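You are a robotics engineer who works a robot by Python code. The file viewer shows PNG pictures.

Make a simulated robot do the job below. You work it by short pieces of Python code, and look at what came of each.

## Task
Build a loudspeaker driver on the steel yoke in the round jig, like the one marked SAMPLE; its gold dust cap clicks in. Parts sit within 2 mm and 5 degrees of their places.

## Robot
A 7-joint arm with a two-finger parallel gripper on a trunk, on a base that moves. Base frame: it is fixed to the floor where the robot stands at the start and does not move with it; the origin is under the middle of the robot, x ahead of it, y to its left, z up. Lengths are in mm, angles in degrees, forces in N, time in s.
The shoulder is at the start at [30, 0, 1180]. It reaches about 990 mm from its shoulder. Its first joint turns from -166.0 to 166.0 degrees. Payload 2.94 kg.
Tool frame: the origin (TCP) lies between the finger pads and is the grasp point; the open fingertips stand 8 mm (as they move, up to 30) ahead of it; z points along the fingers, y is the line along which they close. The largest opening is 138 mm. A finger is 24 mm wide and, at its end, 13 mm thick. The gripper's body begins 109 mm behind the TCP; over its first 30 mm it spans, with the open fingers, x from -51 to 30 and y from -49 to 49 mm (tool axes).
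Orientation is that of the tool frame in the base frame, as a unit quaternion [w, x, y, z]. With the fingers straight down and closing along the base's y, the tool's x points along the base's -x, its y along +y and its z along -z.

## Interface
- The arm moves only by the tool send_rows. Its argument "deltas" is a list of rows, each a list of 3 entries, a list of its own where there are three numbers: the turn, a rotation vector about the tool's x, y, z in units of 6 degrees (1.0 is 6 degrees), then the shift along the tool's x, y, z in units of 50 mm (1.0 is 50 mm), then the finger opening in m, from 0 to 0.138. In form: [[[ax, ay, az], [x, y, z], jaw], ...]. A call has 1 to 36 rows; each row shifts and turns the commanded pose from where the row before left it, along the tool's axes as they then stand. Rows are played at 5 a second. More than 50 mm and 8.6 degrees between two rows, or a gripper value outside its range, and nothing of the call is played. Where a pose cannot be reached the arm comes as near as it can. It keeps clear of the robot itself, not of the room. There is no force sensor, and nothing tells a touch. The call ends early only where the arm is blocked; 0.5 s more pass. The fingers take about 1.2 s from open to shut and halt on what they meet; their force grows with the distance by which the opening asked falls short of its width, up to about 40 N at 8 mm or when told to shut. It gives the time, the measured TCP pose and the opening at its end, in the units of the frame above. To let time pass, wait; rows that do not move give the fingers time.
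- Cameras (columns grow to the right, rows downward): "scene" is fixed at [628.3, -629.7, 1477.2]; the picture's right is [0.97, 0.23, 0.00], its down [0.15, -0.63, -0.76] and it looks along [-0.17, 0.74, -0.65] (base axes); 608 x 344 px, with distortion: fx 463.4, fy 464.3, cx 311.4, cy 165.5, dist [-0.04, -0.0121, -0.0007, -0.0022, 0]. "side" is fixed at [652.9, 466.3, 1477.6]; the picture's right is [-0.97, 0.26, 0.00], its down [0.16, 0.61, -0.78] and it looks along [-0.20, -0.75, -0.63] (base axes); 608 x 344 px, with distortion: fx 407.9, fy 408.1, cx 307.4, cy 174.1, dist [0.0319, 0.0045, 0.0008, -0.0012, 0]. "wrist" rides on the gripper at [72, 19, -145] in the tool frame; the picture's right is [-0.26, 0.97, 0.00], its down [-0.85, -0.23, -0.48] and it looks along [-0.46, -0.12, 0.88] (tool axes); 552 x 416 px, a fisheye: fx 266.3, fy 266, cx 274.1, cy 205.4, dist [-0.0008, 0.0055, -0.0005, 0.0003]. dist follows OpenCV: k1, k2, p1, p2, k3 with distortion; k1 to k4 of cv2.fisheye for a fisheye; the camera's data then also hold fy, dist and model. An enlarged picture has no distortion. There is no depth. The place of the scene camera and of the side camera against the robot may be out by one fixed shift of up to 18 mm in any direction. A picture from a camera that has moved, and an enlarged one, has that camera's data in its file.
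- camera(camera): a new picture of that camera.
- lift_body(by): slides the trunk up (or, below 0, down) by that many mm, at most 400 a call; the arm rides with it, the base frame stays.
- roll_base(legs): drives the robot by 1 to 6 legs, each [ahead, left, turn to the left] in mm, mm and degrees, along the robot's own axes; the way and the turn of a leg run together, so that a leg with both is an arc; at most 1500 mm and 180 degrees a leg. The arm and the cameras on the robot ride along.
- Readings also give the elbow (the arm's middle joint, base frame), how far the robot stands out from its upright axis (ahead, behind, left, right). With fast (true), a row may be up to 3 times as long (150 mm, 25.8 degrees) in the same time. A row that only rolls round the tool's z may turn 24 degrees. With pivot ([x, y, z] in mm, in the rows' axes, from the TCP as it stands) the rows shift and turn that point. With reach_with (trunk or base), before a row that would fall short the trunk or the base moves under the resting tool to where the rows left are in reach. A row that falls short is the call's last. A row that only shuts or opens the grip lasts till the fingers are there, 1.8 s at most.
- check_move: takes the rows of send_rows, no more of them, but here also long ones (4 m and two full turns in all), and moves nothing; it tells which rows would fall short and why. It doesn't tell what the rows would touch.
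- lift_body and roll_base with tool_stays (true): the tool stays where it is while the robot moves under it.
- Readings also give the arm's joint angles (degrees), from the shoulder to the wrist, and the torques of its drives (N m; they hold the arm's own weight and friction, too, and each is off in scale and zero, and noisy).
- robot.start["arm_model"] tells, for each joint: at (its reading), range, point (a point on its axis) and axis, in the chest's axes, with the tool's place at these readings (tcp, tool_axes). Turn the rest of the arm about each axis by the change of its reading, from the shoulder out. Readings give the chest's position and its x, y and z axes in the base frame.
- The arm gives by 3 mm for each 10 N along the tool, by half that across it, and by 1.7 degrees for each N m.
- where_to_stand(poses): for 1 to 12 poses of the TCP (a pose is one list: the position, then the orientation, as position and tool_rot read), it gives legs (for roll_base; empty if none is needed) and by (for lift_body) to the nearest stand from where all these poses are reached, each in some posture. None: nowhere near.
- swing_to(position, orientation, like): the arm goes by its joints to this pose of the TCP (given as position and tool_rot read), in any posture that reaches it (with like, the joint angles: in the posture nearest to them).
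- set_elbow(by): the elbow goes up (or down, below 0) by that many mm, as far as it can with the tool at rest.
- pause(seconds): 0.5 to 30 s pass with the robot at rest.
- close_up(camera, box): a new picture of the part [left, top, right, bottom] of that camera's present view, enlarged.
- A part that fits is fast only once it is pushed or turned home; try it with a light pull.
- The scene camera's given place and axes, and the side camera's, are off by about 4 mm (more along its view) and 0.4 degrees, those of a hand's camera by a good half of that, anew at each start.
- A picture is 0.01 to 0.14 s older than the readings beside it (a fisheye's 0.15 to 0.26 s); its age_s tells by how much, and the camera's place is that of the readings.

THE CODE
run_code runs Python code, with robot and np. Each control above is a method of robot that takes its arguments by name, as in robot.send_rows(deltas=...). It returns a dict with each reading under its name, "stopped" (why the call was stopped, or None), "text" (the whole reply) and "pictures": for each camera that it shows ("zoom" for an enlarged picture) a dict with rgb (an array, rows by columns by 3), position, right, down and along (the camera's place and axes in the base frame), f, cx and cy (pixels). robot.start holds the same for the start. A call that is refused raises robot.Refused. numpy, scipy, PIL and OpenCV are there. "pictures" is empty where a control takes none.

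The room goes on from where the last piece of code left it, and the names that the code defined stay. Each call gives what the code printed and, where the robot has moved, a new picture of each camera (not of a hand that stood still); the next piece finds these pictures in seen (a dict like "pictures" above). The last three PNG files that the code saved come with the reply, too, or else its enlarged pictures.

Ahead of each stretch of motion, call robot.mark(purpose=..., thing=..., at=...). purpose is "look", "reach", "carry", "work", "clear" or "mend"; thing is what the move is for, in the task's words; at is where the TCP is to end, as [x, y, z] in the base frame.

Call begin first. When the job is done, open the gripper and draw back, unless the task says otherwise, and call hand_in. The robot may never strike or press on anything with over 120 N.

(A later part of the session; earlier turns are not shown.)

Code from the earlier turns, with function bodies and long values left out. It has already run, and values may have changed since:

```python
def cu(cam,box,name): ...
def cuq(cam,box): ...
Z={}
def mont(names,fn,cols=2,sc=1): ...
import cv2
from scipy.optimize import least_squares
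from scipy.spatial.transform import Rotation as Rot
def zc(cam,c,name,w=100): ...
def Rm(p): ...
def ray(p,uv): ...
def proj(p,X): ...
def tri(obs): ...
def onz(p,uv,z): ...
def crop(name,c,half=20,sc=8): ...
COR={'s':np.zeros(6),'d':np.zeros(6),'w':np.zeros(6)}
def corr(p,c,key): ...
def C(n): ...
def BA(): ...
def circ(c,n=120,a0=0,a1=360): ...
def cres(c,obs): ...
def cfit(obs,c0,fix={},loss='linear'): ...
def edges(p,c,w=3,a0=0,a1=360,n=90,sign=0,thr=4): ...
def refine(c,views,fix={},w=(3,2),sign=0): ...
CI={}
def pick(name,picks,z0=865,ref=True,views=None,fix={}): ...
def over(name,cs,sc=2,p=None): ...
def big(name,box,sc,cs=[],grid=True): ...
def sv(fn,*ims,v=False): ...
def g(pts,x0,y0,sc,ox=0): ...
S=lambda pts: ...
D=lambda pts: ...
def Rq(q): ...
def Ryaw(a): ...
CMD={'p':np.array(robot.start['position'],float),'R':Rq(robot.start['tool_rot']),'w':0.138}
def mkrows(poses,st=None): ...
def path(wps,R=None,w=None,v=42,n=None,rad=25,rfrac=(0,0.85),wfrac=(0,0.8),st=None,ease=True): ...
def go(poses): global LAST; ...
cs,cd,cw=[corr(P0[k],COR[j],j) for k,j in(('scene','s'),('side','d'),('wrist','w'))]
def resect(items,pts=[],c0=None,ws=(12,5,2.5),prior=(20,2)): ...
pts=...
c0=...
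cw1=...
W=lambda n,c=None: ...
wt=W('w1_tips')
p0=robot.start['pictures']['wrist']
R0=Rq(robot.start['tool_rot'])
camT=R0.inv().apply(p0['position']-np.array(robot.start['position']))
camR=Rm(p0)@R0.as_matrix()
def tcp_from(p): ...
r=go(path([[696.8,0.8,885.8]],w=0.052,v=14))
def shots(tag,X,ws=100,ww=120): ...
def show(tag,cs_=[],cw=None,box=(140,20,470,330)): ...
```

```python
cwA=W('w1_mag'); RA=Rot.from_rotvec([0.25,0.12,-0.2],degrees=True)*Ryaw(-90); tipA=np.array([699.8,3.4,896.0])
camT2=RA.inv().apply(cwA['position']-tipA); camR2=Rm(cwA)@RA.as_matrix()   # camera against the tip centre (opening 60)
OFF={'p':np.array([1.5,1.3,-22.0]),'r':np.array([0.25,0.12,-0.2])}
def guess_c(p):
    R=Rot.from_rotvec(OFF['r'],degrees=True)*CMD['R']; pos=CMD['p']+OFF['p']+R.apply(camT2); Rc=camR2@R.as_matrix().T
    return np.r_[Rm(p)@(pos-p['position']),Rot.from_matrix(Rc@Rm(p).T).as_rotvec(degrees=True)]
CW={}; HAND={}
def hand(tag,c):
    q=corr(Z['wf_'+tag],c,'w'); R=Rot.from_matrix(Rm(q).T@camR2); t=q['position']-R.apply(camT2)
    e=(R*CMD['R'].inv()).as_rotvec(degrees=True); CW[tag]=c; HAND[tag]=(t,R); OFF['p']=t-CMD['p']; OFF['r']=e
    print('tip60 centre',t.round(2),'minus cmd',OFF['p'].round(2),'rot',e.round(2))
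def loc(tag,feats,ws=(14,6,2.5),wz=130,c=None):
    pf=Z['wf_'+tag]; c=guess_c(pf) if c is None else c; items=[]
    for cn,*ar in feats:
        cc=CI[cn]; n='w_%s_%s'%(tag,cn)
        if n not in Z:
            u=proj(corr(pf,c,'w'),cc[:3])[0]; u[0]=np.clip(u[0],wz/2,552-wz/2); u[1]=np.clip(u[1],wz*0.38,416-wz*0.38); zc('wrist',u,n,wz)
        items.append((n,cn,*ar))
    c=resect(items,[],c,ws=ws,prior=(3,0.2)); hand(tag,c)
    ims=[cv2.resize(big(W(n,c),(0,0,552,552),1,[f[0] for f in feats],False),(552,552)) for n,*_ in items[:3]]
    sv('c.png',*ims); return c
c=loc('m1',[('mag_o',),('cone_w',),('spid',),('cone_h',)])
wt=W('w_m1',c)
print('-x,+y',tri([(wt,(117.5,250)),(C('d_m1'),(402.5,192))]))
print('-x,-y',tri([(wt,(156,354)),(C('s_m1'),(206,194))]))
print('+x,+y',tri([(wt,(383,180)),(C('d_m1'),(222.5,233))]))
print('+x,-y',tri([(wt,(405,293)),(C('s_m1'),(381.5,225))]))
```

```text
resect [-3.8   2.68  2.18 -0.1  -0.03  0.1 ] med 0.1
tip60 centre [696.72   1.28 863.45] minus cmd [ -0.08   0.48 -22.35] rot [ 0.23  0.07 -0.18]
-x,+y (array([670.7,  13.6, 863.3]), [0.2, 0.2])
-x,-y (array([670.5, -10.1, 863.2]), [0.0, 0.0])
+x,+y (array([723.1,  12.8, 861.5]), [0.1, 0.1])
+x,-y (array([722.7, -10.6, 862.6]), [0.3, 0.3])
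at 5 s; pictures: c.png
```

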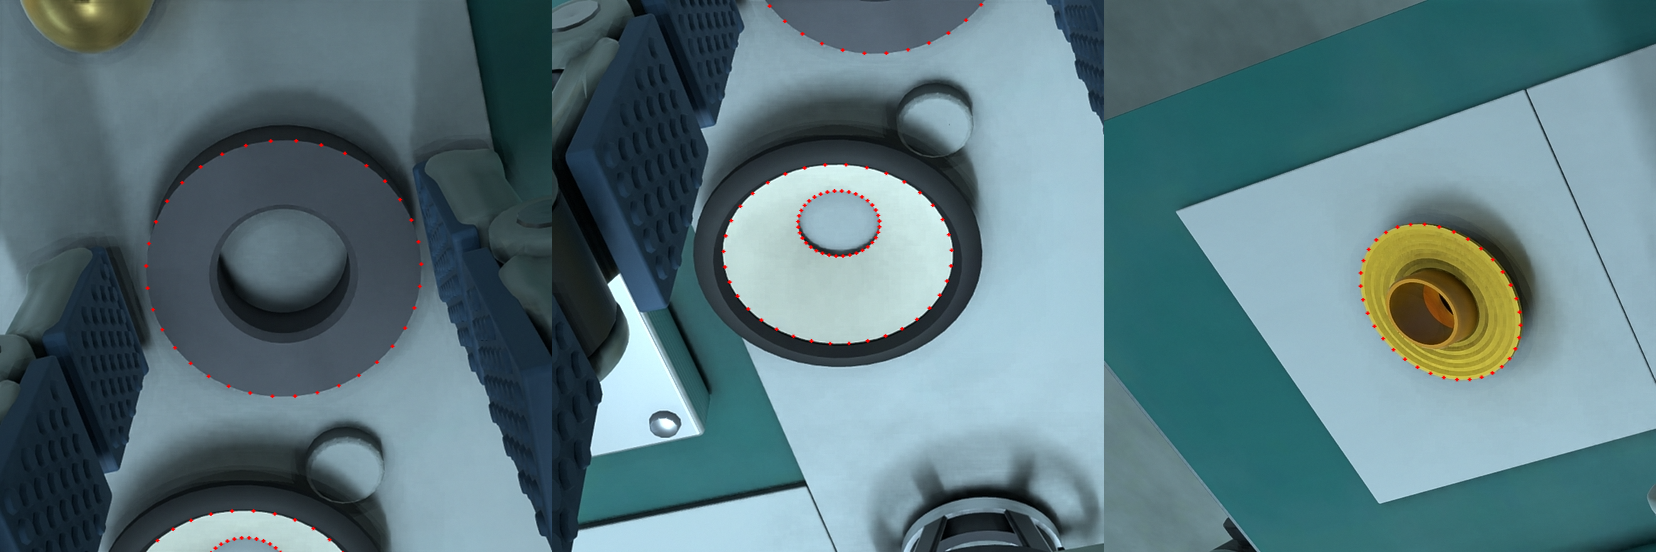

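```python
R=CMD['R']
r=go([(np.array([698.1,1.4,885.3]),R,0.052),(np.array([698.1,1.4,885.3]),R,0.040)])
shots('m2',[698.3,2.1,867],ww=150)
c=loc('m2',[('cone_w',),('spid',),('cone_h',),('jig_o',90,270)])
cm,e=refine(CI['mag_o'],[('s_m2',-120,-60),('s_m2',50,130),('d_m2',50,130),('d_m2',-130,-50),(W('w_m2',c),0,360)]); print(cm,e)
show('m2',[cm],c)
```

```text
rows 2 stopped None cmd [698.1   1.4 885.3] pos [701.5, -0.3, 885.6] err [ 3.4 -1.7  0.3] rot err [ 0.32  0.16 -0.32] w 44.9 t 5.8
  J [-9.6, 68.8, -23.4, 50.5, 24.5, 64.6, 79.9] T [0.44, -24.86, -3.06, -6.83, 0.06, 0.02, 0.1] chest [-0.5, -0.2, 1179.9]
tcp now [701.92   1.67 883.61] minus cmd [ 3.82  0.27 -1.69] [ 0.19  0.11 -0.13]
resect [-5.09  3.64  1.4  -0.26 -0.14 -0.05] med 0.17
tip60 centre [699.2    2.12 863.75] minus cmd [  1.1    0.72 -21.55] rot [ 0.32 -0.08 -0.19]
[699.0567191    2.01194839 867.02737688  22.5342078 ] 0.1323903244198879
at 6 s; pictures: scene, wrist, side, c.png, a.png, b.png
```

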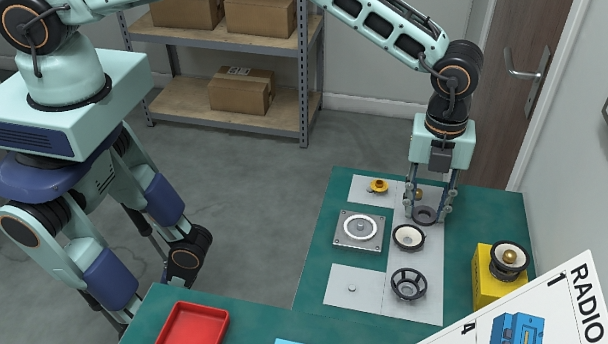

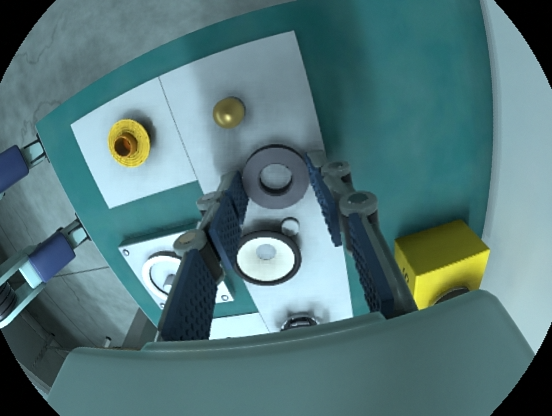

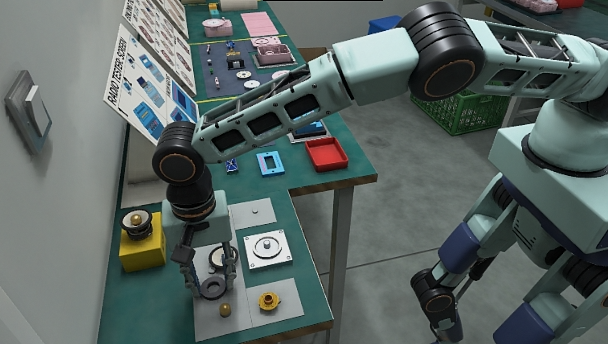

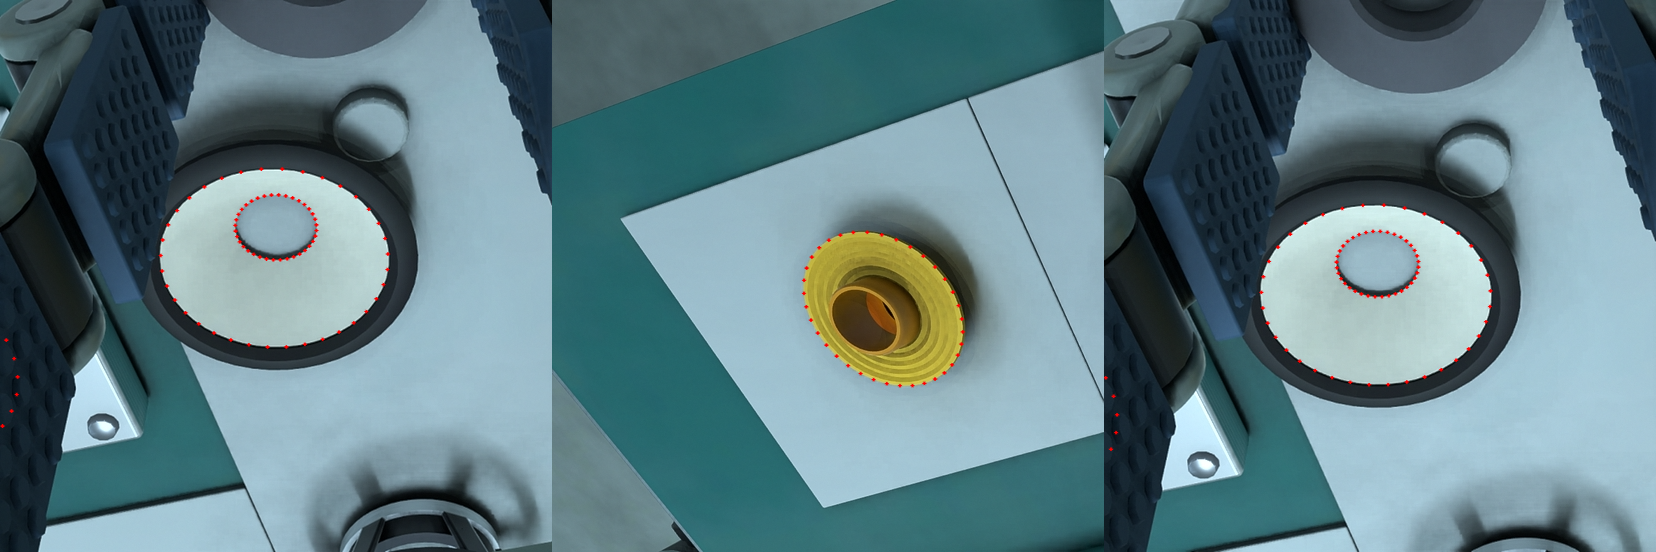

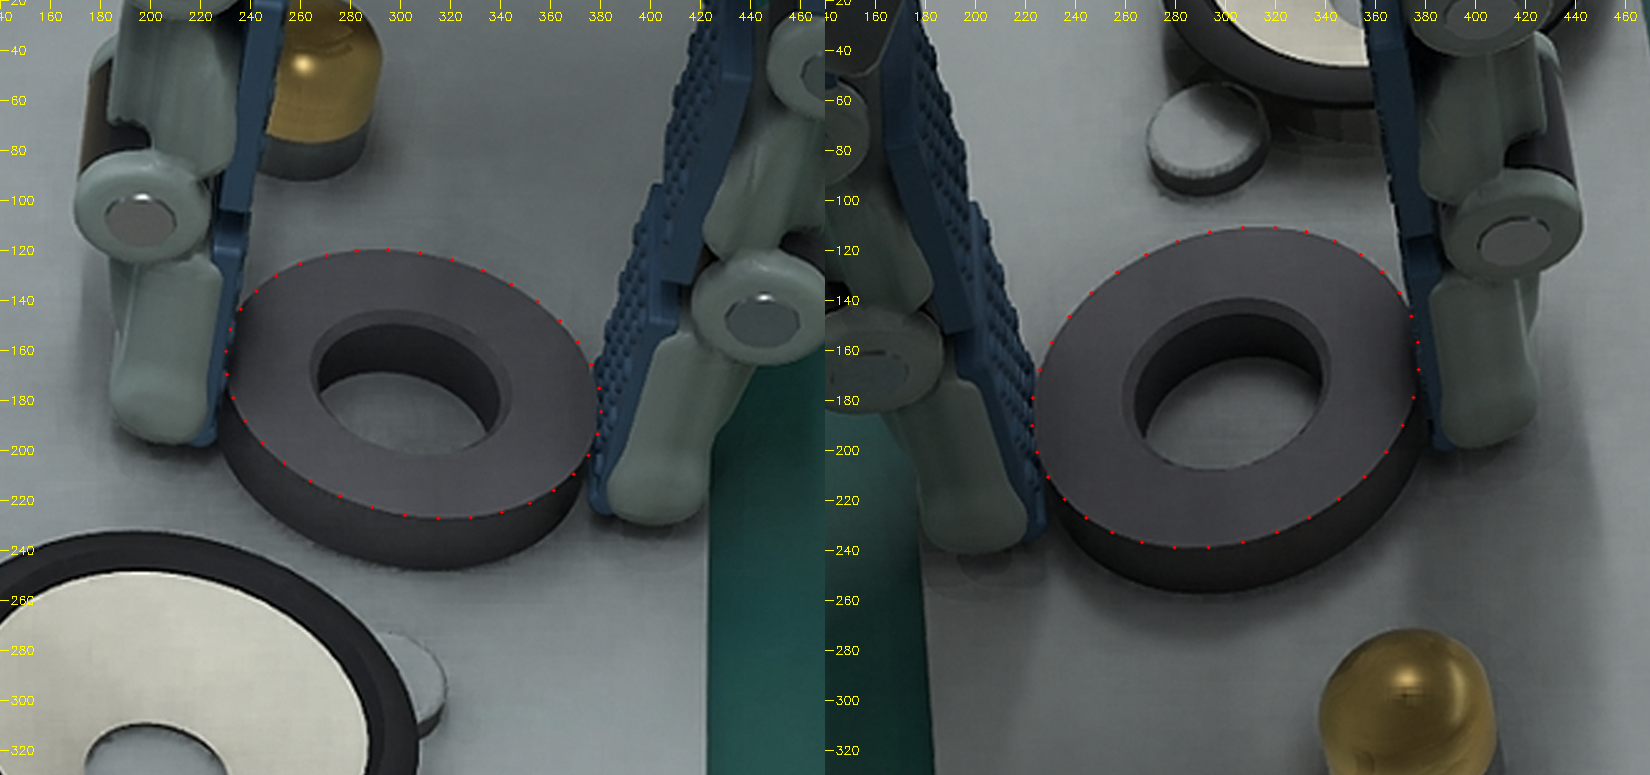

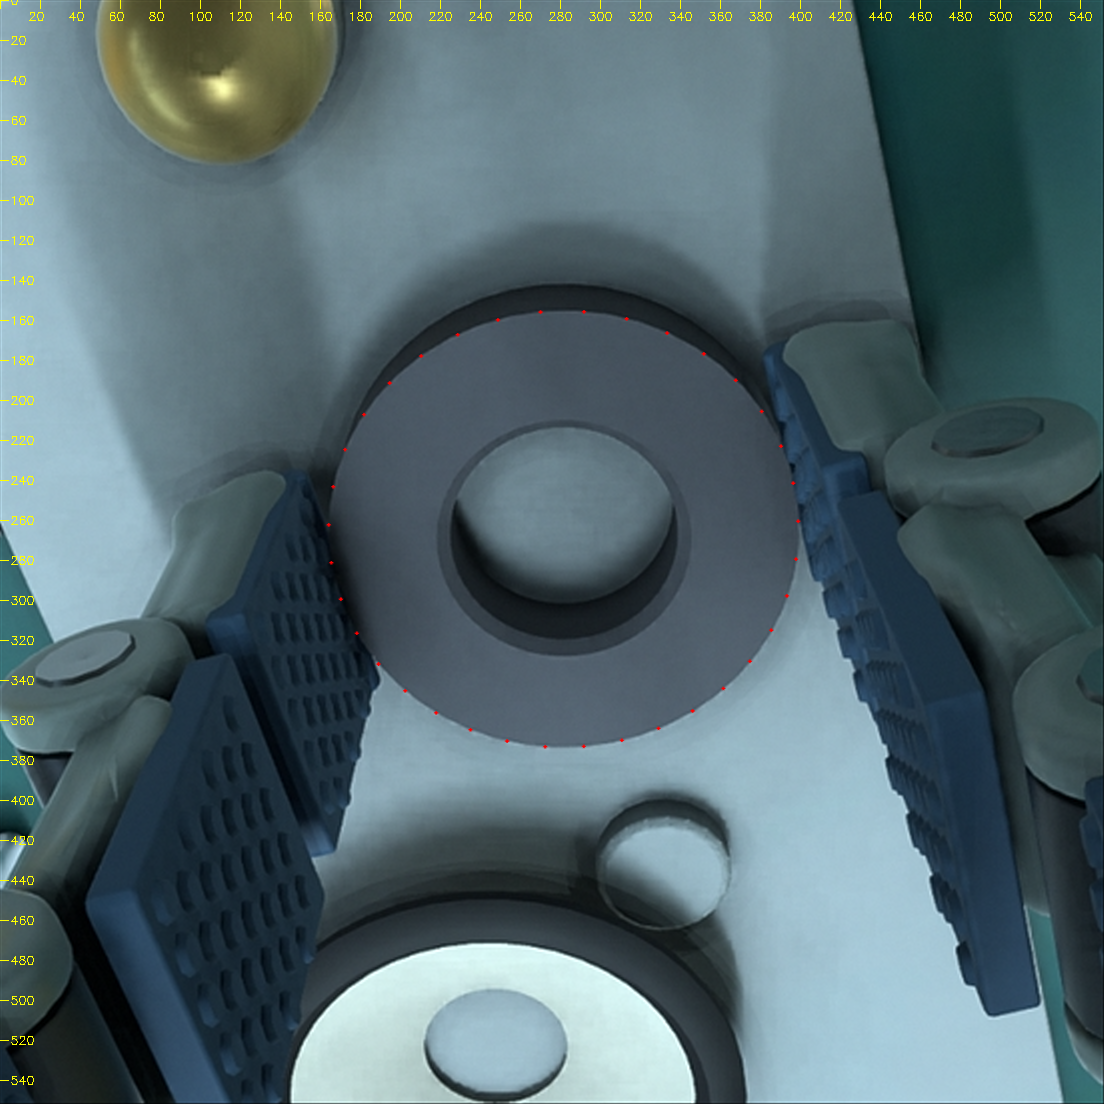

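```python
AX=np.array([588.45,-61.58])
robot.mark(purpose='carry',thing='magnet ring onto the steel yoke',at=[587.5,-62.2,899.3])
r=go(path([[698.1,1.4,930],[587.5,-62.2,930],[587.5,-62.2,906]],v=30,rad=25))
shots('m3',[*AX,885],ww=150)
c0=np.r_[CMD['p']+[0.95,0.6,-18.3],22.54]
cm,e=refine(c0,[('s_m3',-120,-60),('s_m3',50,130),('d_m3',50,130),('d_m3',-130,-50)],fix={3:22.54},w=(8,4,2)); print(cm,e, cm[:2]-AX)
show('m3',[cm,'jig_o'],guess_c(Z['wf_m3']))
```

```text
rows 8 stopped None cmd [587.5 -62.2 906. ] pos [589.1, -66.1, 905.6] err [ 1.6 -3.9 -0.4] rot err [ 0.32  0.16 -0.32] w 44.9 t 7.9
  J [-10.1, 50.4, -25.3, 86.8, 26.2, 48.9, 65.6] T [0.68, -21.16, -3.38, -6.15, 0.08, 0.0, 0.04] chest [-0.6, -0.3, 1180.1]
tcp now [588.94 -64.23 904.37] minus cmd [ 1.44 -2.03 -1.63] [ 0.27 -0.01 -0.13]
[586.89148571 -62.39143894 887.1704428   22.54      ] 0.19084173933873325 [-1.55851429 -0.81143894]
at 8 s; pictures: scene, wrist, side, a.png, b.png
```

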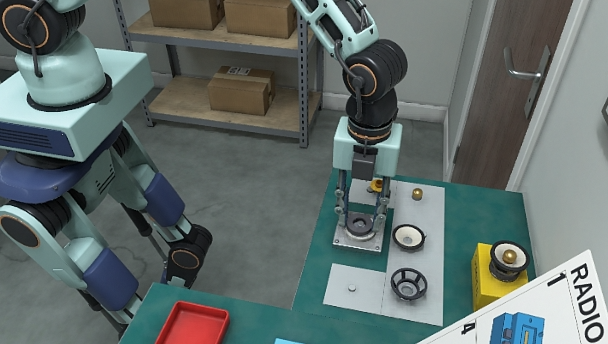

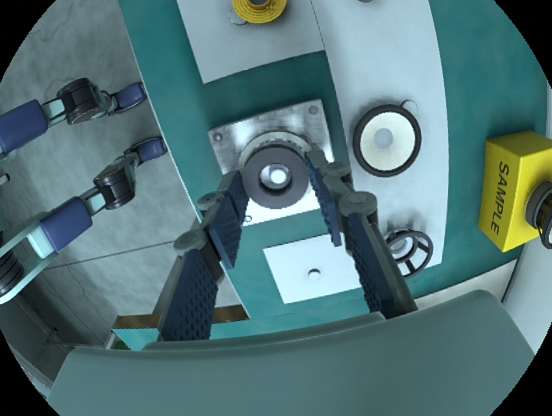

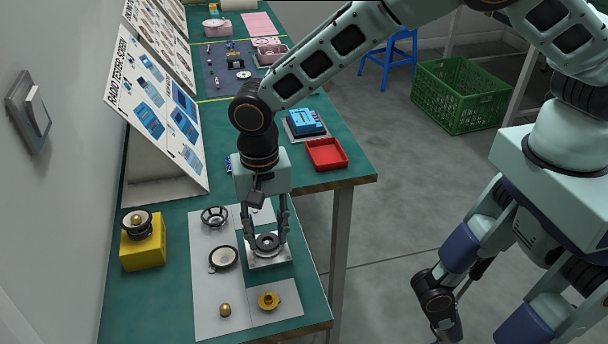

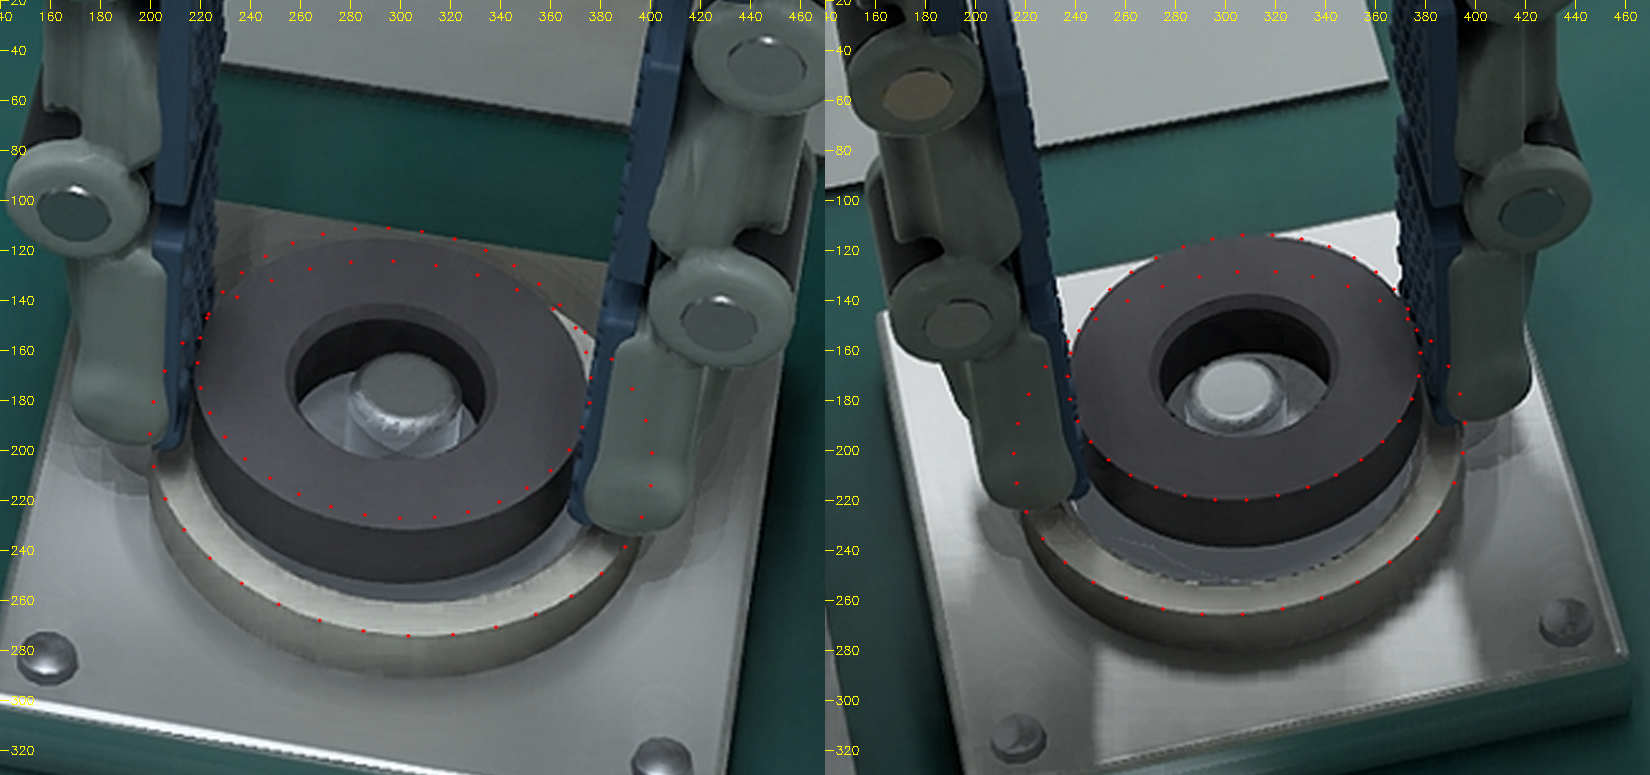

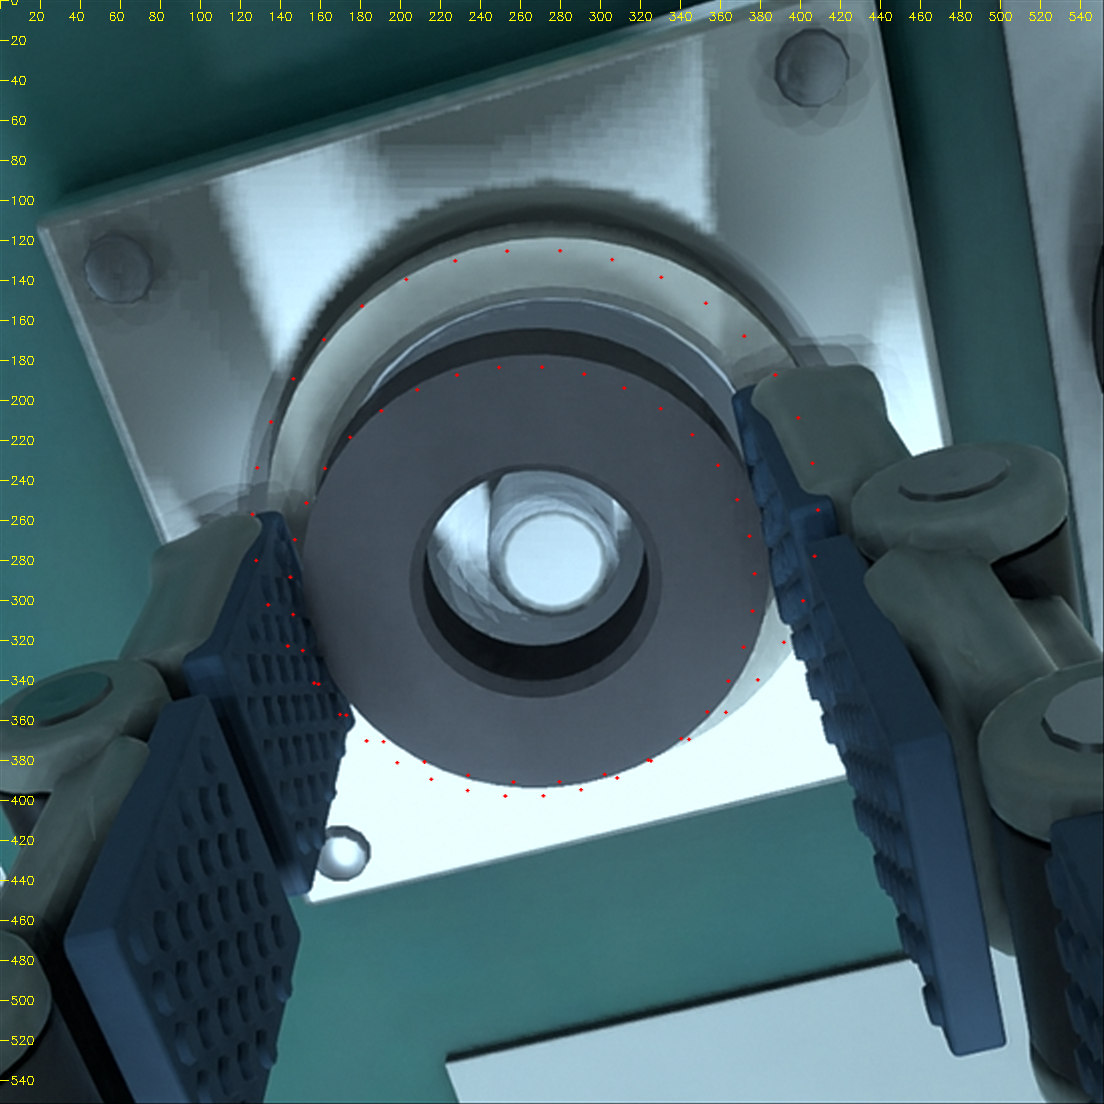

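```python
cm,e=refine(cm+[0,-0.9,-0.9,0],[('s_m3',-130,-50),('s_m3',50,130),('d_m3',50,130),('d_m3',-130,-50)],fix={3:22.54},w=(3,2)); print(cm,e, cm[:2]-AX)
CI['tmp']=cm
c=loc('m3',[('cone_w',),('jig_o',40,140),('pole_t',)],ws=(14,6,2.5))
cmw,e=refine(cm,[(W('w_m3',c),0,360)],fix={3:22.54},w=(3,2)); print(cmw,e)
show('m3',[cm,'jig_o'],c)
```

```text
[586.77450778 -63.22384271 886.22505033  22.54      ] 0.07648197505527692 [-1.67549222 -1.64384271]
resect [-4.61  1.23  2.21 -0.14  0.04 -0.12] med 0.21
tip60 centre [586.58 -62.42 882.8 ] minus cmd [ -0.92  -0.22 -23.2 ] rot [ 0.31 -0.06 -0.34]
[586.43486406 -62.56539852 885.77867537  22.54      ] 0.09547685135722013
at 8 s; pictures: c.png, a.png, b.png
```

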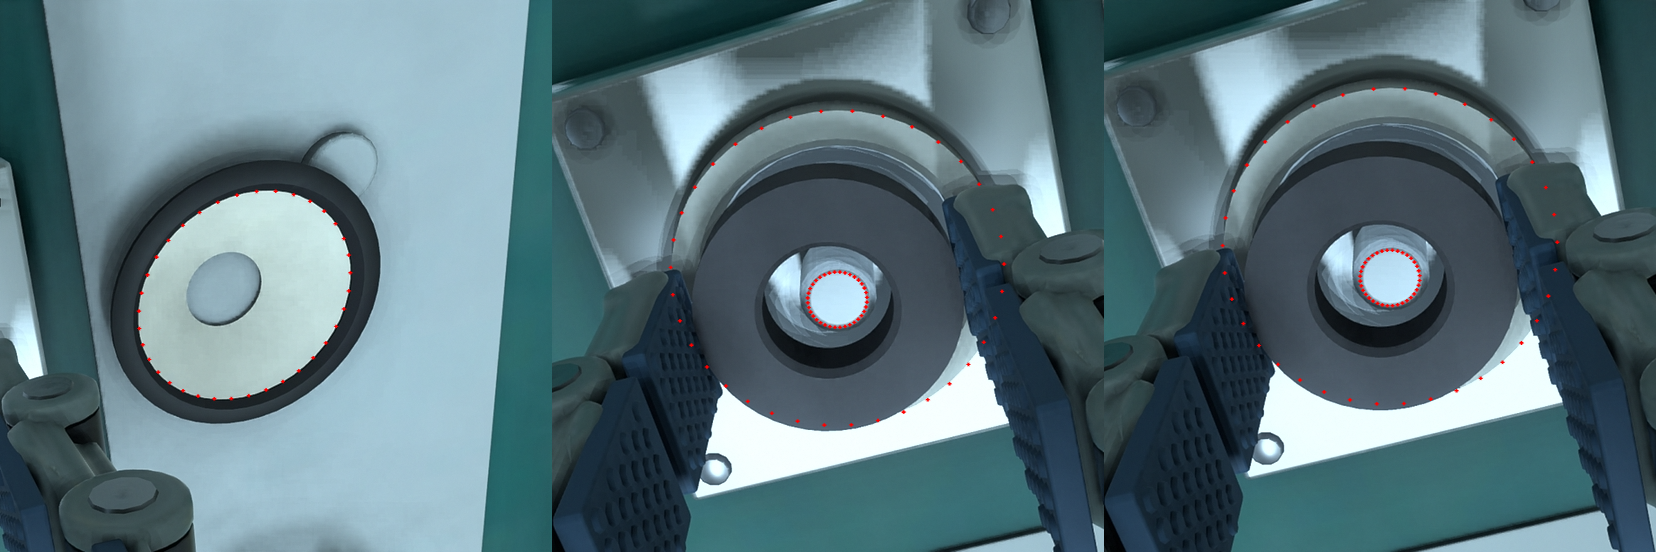

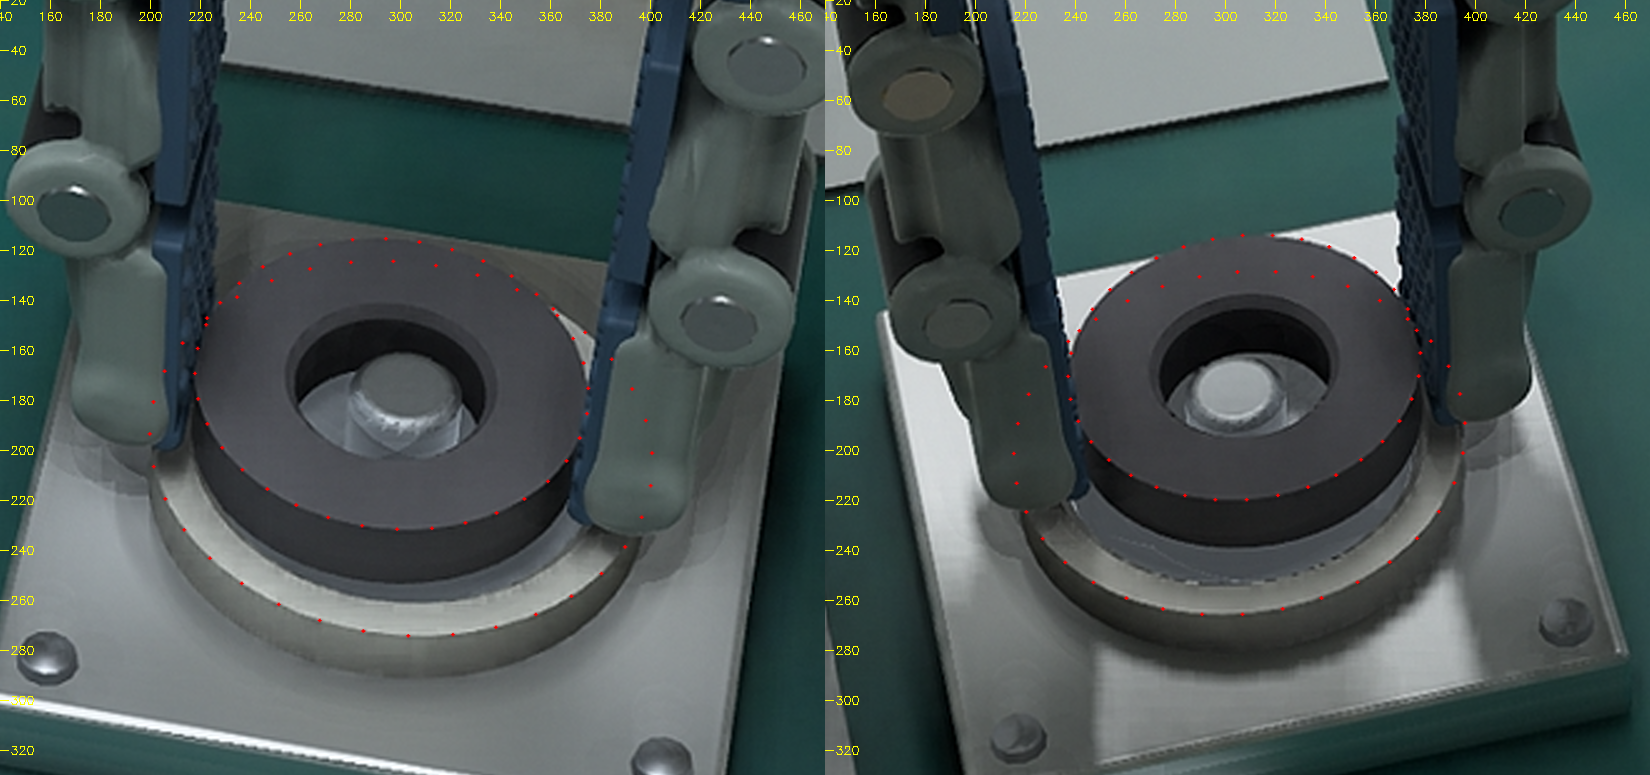

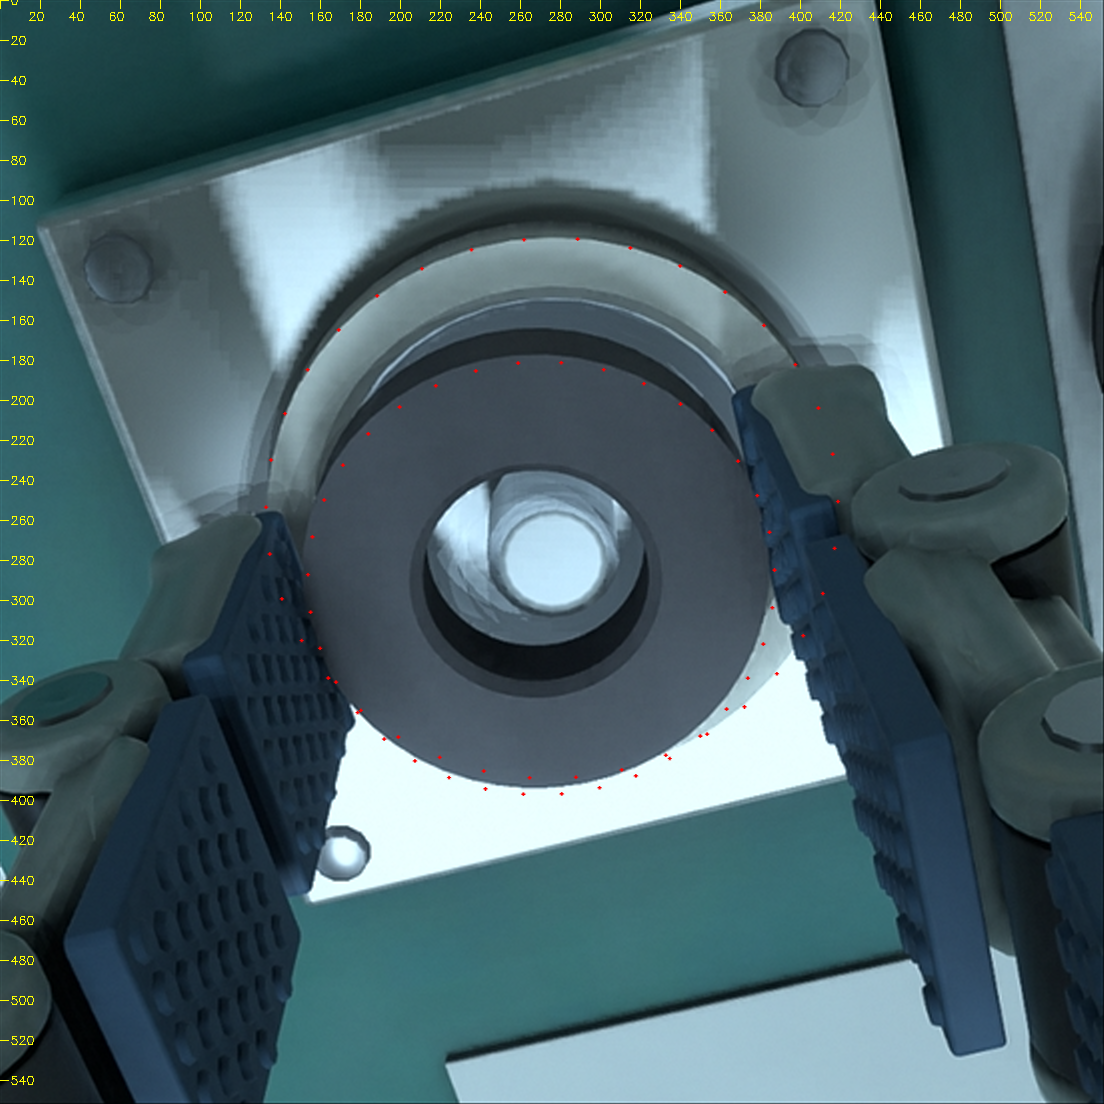

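```python
shots('m3b',[*AX,885],ww=150)
cm,e=refine(cm,[('s_m3b',-130,-50),('s_m3b',50,130),('d_m3b',50,130),('d_m3b',-130,-50)],fix={3:22.54},w=(5,3,2)); print(cm,e, cm[:2]-AX)
for n in ('s_m3','s_m3b','d_m3','d_m3b','w_m3','w_m3b','w_m3_cone_w'): print(n,Z[n]['age_s'],Z[n]['position'],Z[n]['cx'],Z[n]['cy'])
c=loc('m3b',[('cone_w',),('jig_o',40,140),('pole_t',)],ws=(6,2.5))
cmw,e=refine(cm,[(W('w_m3b',c),0,360)],fix={3:22.54},w=(6,3,2)); print(cmw,e)
```

```text
tcp now [588.94 -64.23 904.37] minus cmd [ 1.44 -2.03 -1.63] [ 0.27 -0.01 -0.13]
[586.77382798 -63.22504318 886.22848617  22.54      ] 0.07874176085838538 [-1.67617202 -1.64504318]
s_m3 0.104 [ 628.3 -629.7 1477.2] 4.5 -172.6
s_m3b 0.104 [ 628.3 -629.7 1477.2] 4.5 -172.6
d_m3 0.106 [ 652.9  466.3 1477.6] 551.7 -237.8
d_m3b 0.106 [ 652.9  466.3 1477.6] 551.7 -237.8
w_m3 0.194 [ 608.8    4.8 1052.4] 261.7 379.6
w_m3b 0.194 [ 608.8    4.8 1052.4] 261.7 379.6
w_m3_cone_w 0.194 [ 608.8    4.8 1052.4] -146.8 516.0
resect [-4.66  1.33  2.36 -0.19  0.02 -0.11] med 0.22
tip60 centre [586.57 -62.44 882.65] minus cmd [ -0.93  -0.24 -23.35] rot [ 0.35 -0.08 -0.32]
[586.40880398 -62.60997426 885.55586622  22.54      ] 0.11207147479193706
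at 8 s; pictures: c.png
```

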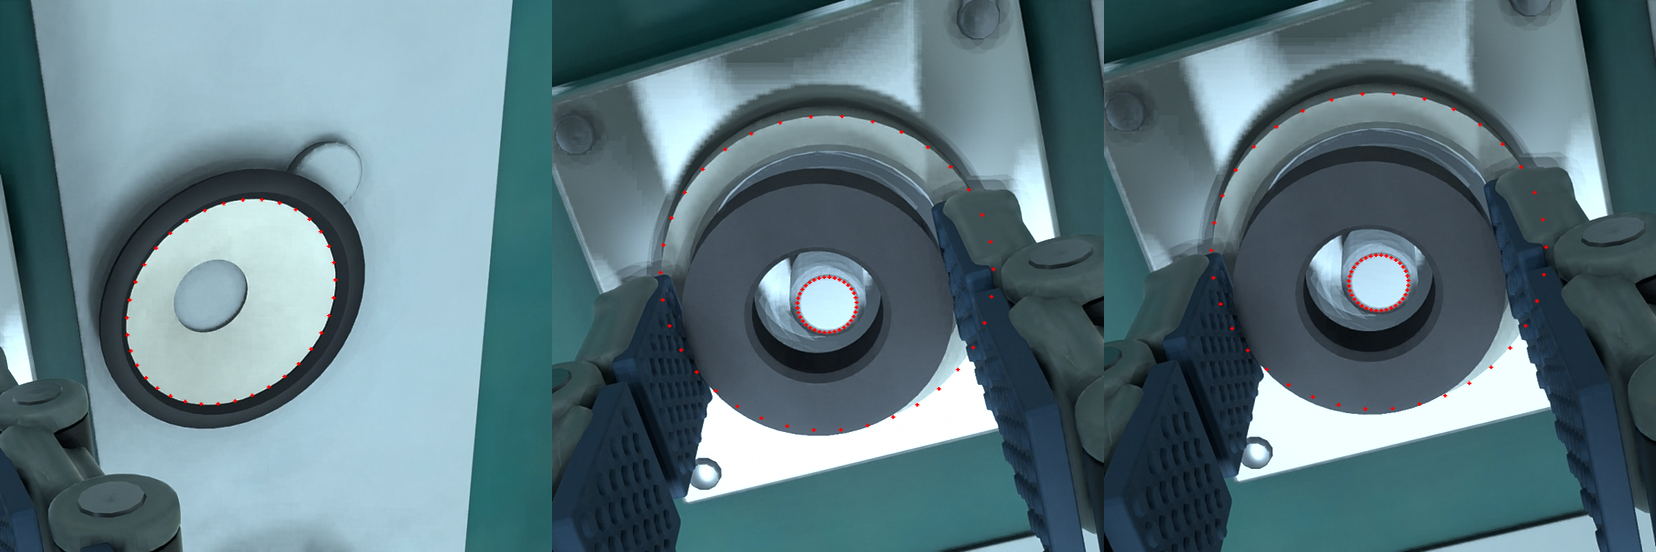

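```python
r=robot.pause(seconds=0.5); print(r['position'],r['tool_rot'],r['clock'])
shots('m3c',[*AX,885],ww=150)
cm,e=refine(cm,[('s_m3c',-130,-50),('s_m3c',50,130),('d_m3c',50,130),('d_m3c',-130,-50)],fix={3:22.54},w=(5,3,2)); print(cm,e, cm[:2]-AX)
c=loc('m3c',[('cone_w',),('jig_o',40,140),('pole_t',)],ws=(6,2.5))
cmw,e=refine(cm,[(W('w_m3c',c),0,360)],fix={3:22.54},w=(6,3,2)); print(cmw,e)
```

```text
[589.2, -66.0, 905.8] [-0.003, 0.709, 0.705, 0.001] 8.4
tcp now [589.06 -64.08 904.59] minus cmd [ 1.56 -1.88 -1.41] [ 0.25 -0.02 -0.13]
[586.81504302 -63.24525912 886.90453022  22.54      ] 0.0691436085730065 [-1.63495698 -1.66525912]
resect [-4.6   2.32  2.85 -0.27 -0.07 -0.2 ] med 0.27
tip60 centre [586.81 -63.22 882.81] minus cmd [ -0.69  -1.02 -23.19] rot [ 0.38 -0.22 -0.36]
[586.66472962 -63.37527803 885.73528301  22.54      ] 0.10947809167317149
at 8 s; pictures: scene, wrist, side, c.png
```

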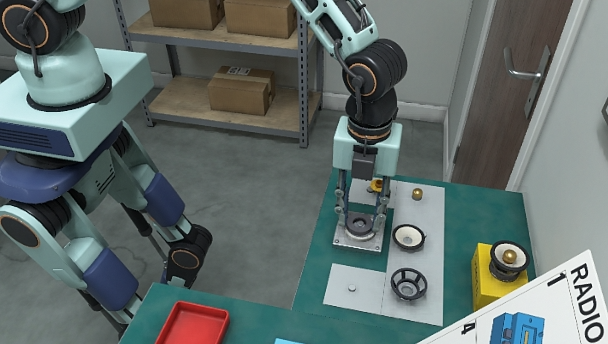

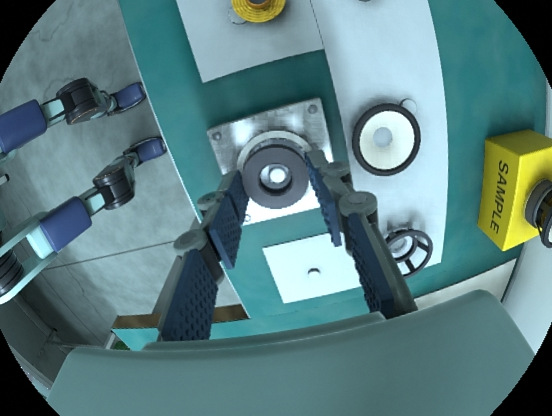

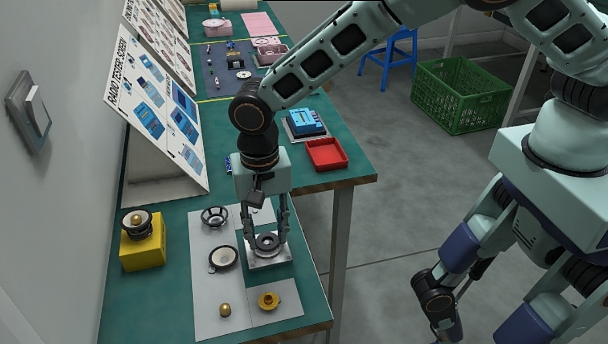

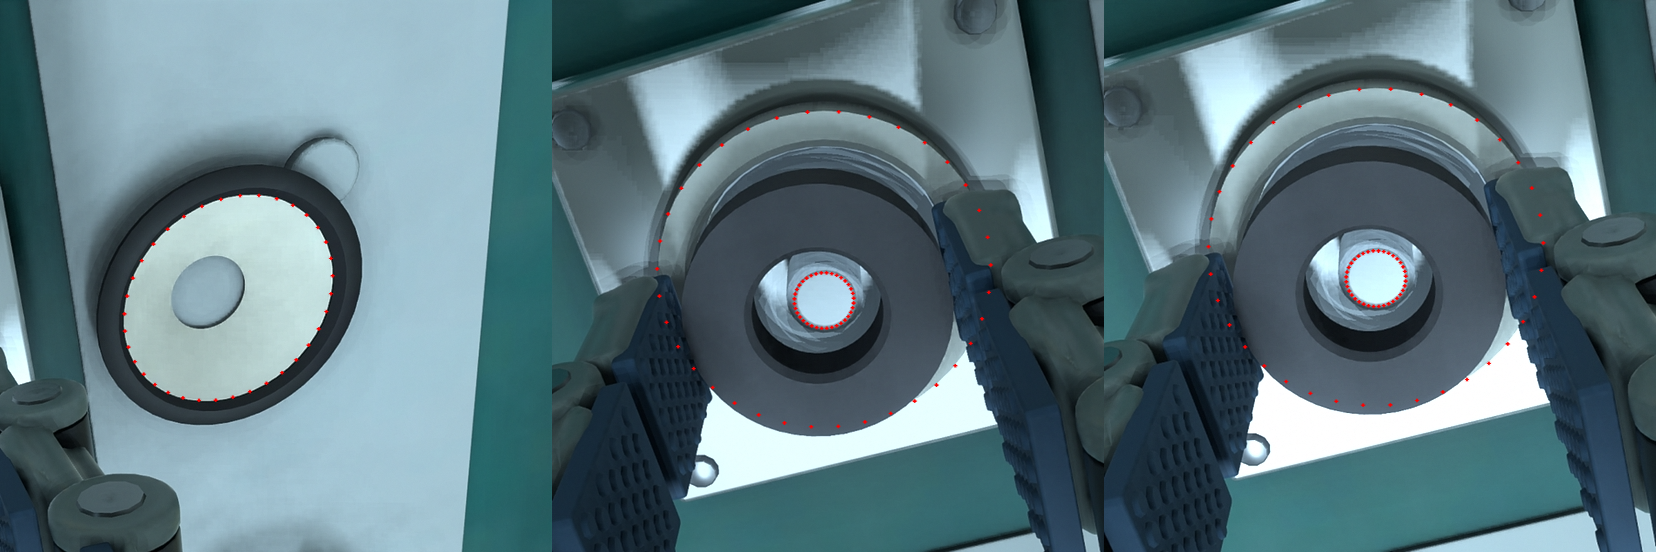

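```python
def mv(d,w=None,n=1,hold=1):
    p0=CMD['p'].copy(); w=CMD['w'] if w is None else w
    return go([(p0+np.array(d)*(i+1)/n,CMD['R'],w) for i in range(n)]+[(p0+np.array(d),CMD['R'],w)]*hold)
r=mv([1.1,1.1,-2.2],hold=2)
shots('m4',[*AX,883],ww=150)
cm,e=refine(cm+[1.5,1.5,-2.2,0],[('s_m4',-130,-50),('s_m4',50,130),('d_m4',50,130),('d_m4',-130,-50)],fix={3:22.54},w=(6,3,2)); print(cm,e, cm[:2]-AX)
show('m4',[cm,'jig_o'],guess_c(Z['wf_m4']))
```

```text
rows 3 stopped None cmd [588.6 -61.1 903.8] pos [589.3, -63.5, 903.8] err [ 0.7 -2.4  0. ] rot err [ 0.32  0.16 -0.32] w 44.9 t 9.0
  J [-10.2, 50.8, -25.2, 86.4, 26.2, 48.8, 65.9] T [1.02, -21.24, -3.42, -6.13, 0.07, -0.03, 0.03] chest [-0.5, -0.2, 1180.1]
tcp now [589.74 -61.65 902.8 ] minus cmd [ 1.14 -0.55 -1.  ] [ 0.22  0.18 -0.13]
[588.42741149 -60.79072745 884.74878502  22.54      ] 0.09775837858860763 [-0.02258851  0.78927255]
at 9 s; pictures: scene, wrist, side, a.png, b.png
```

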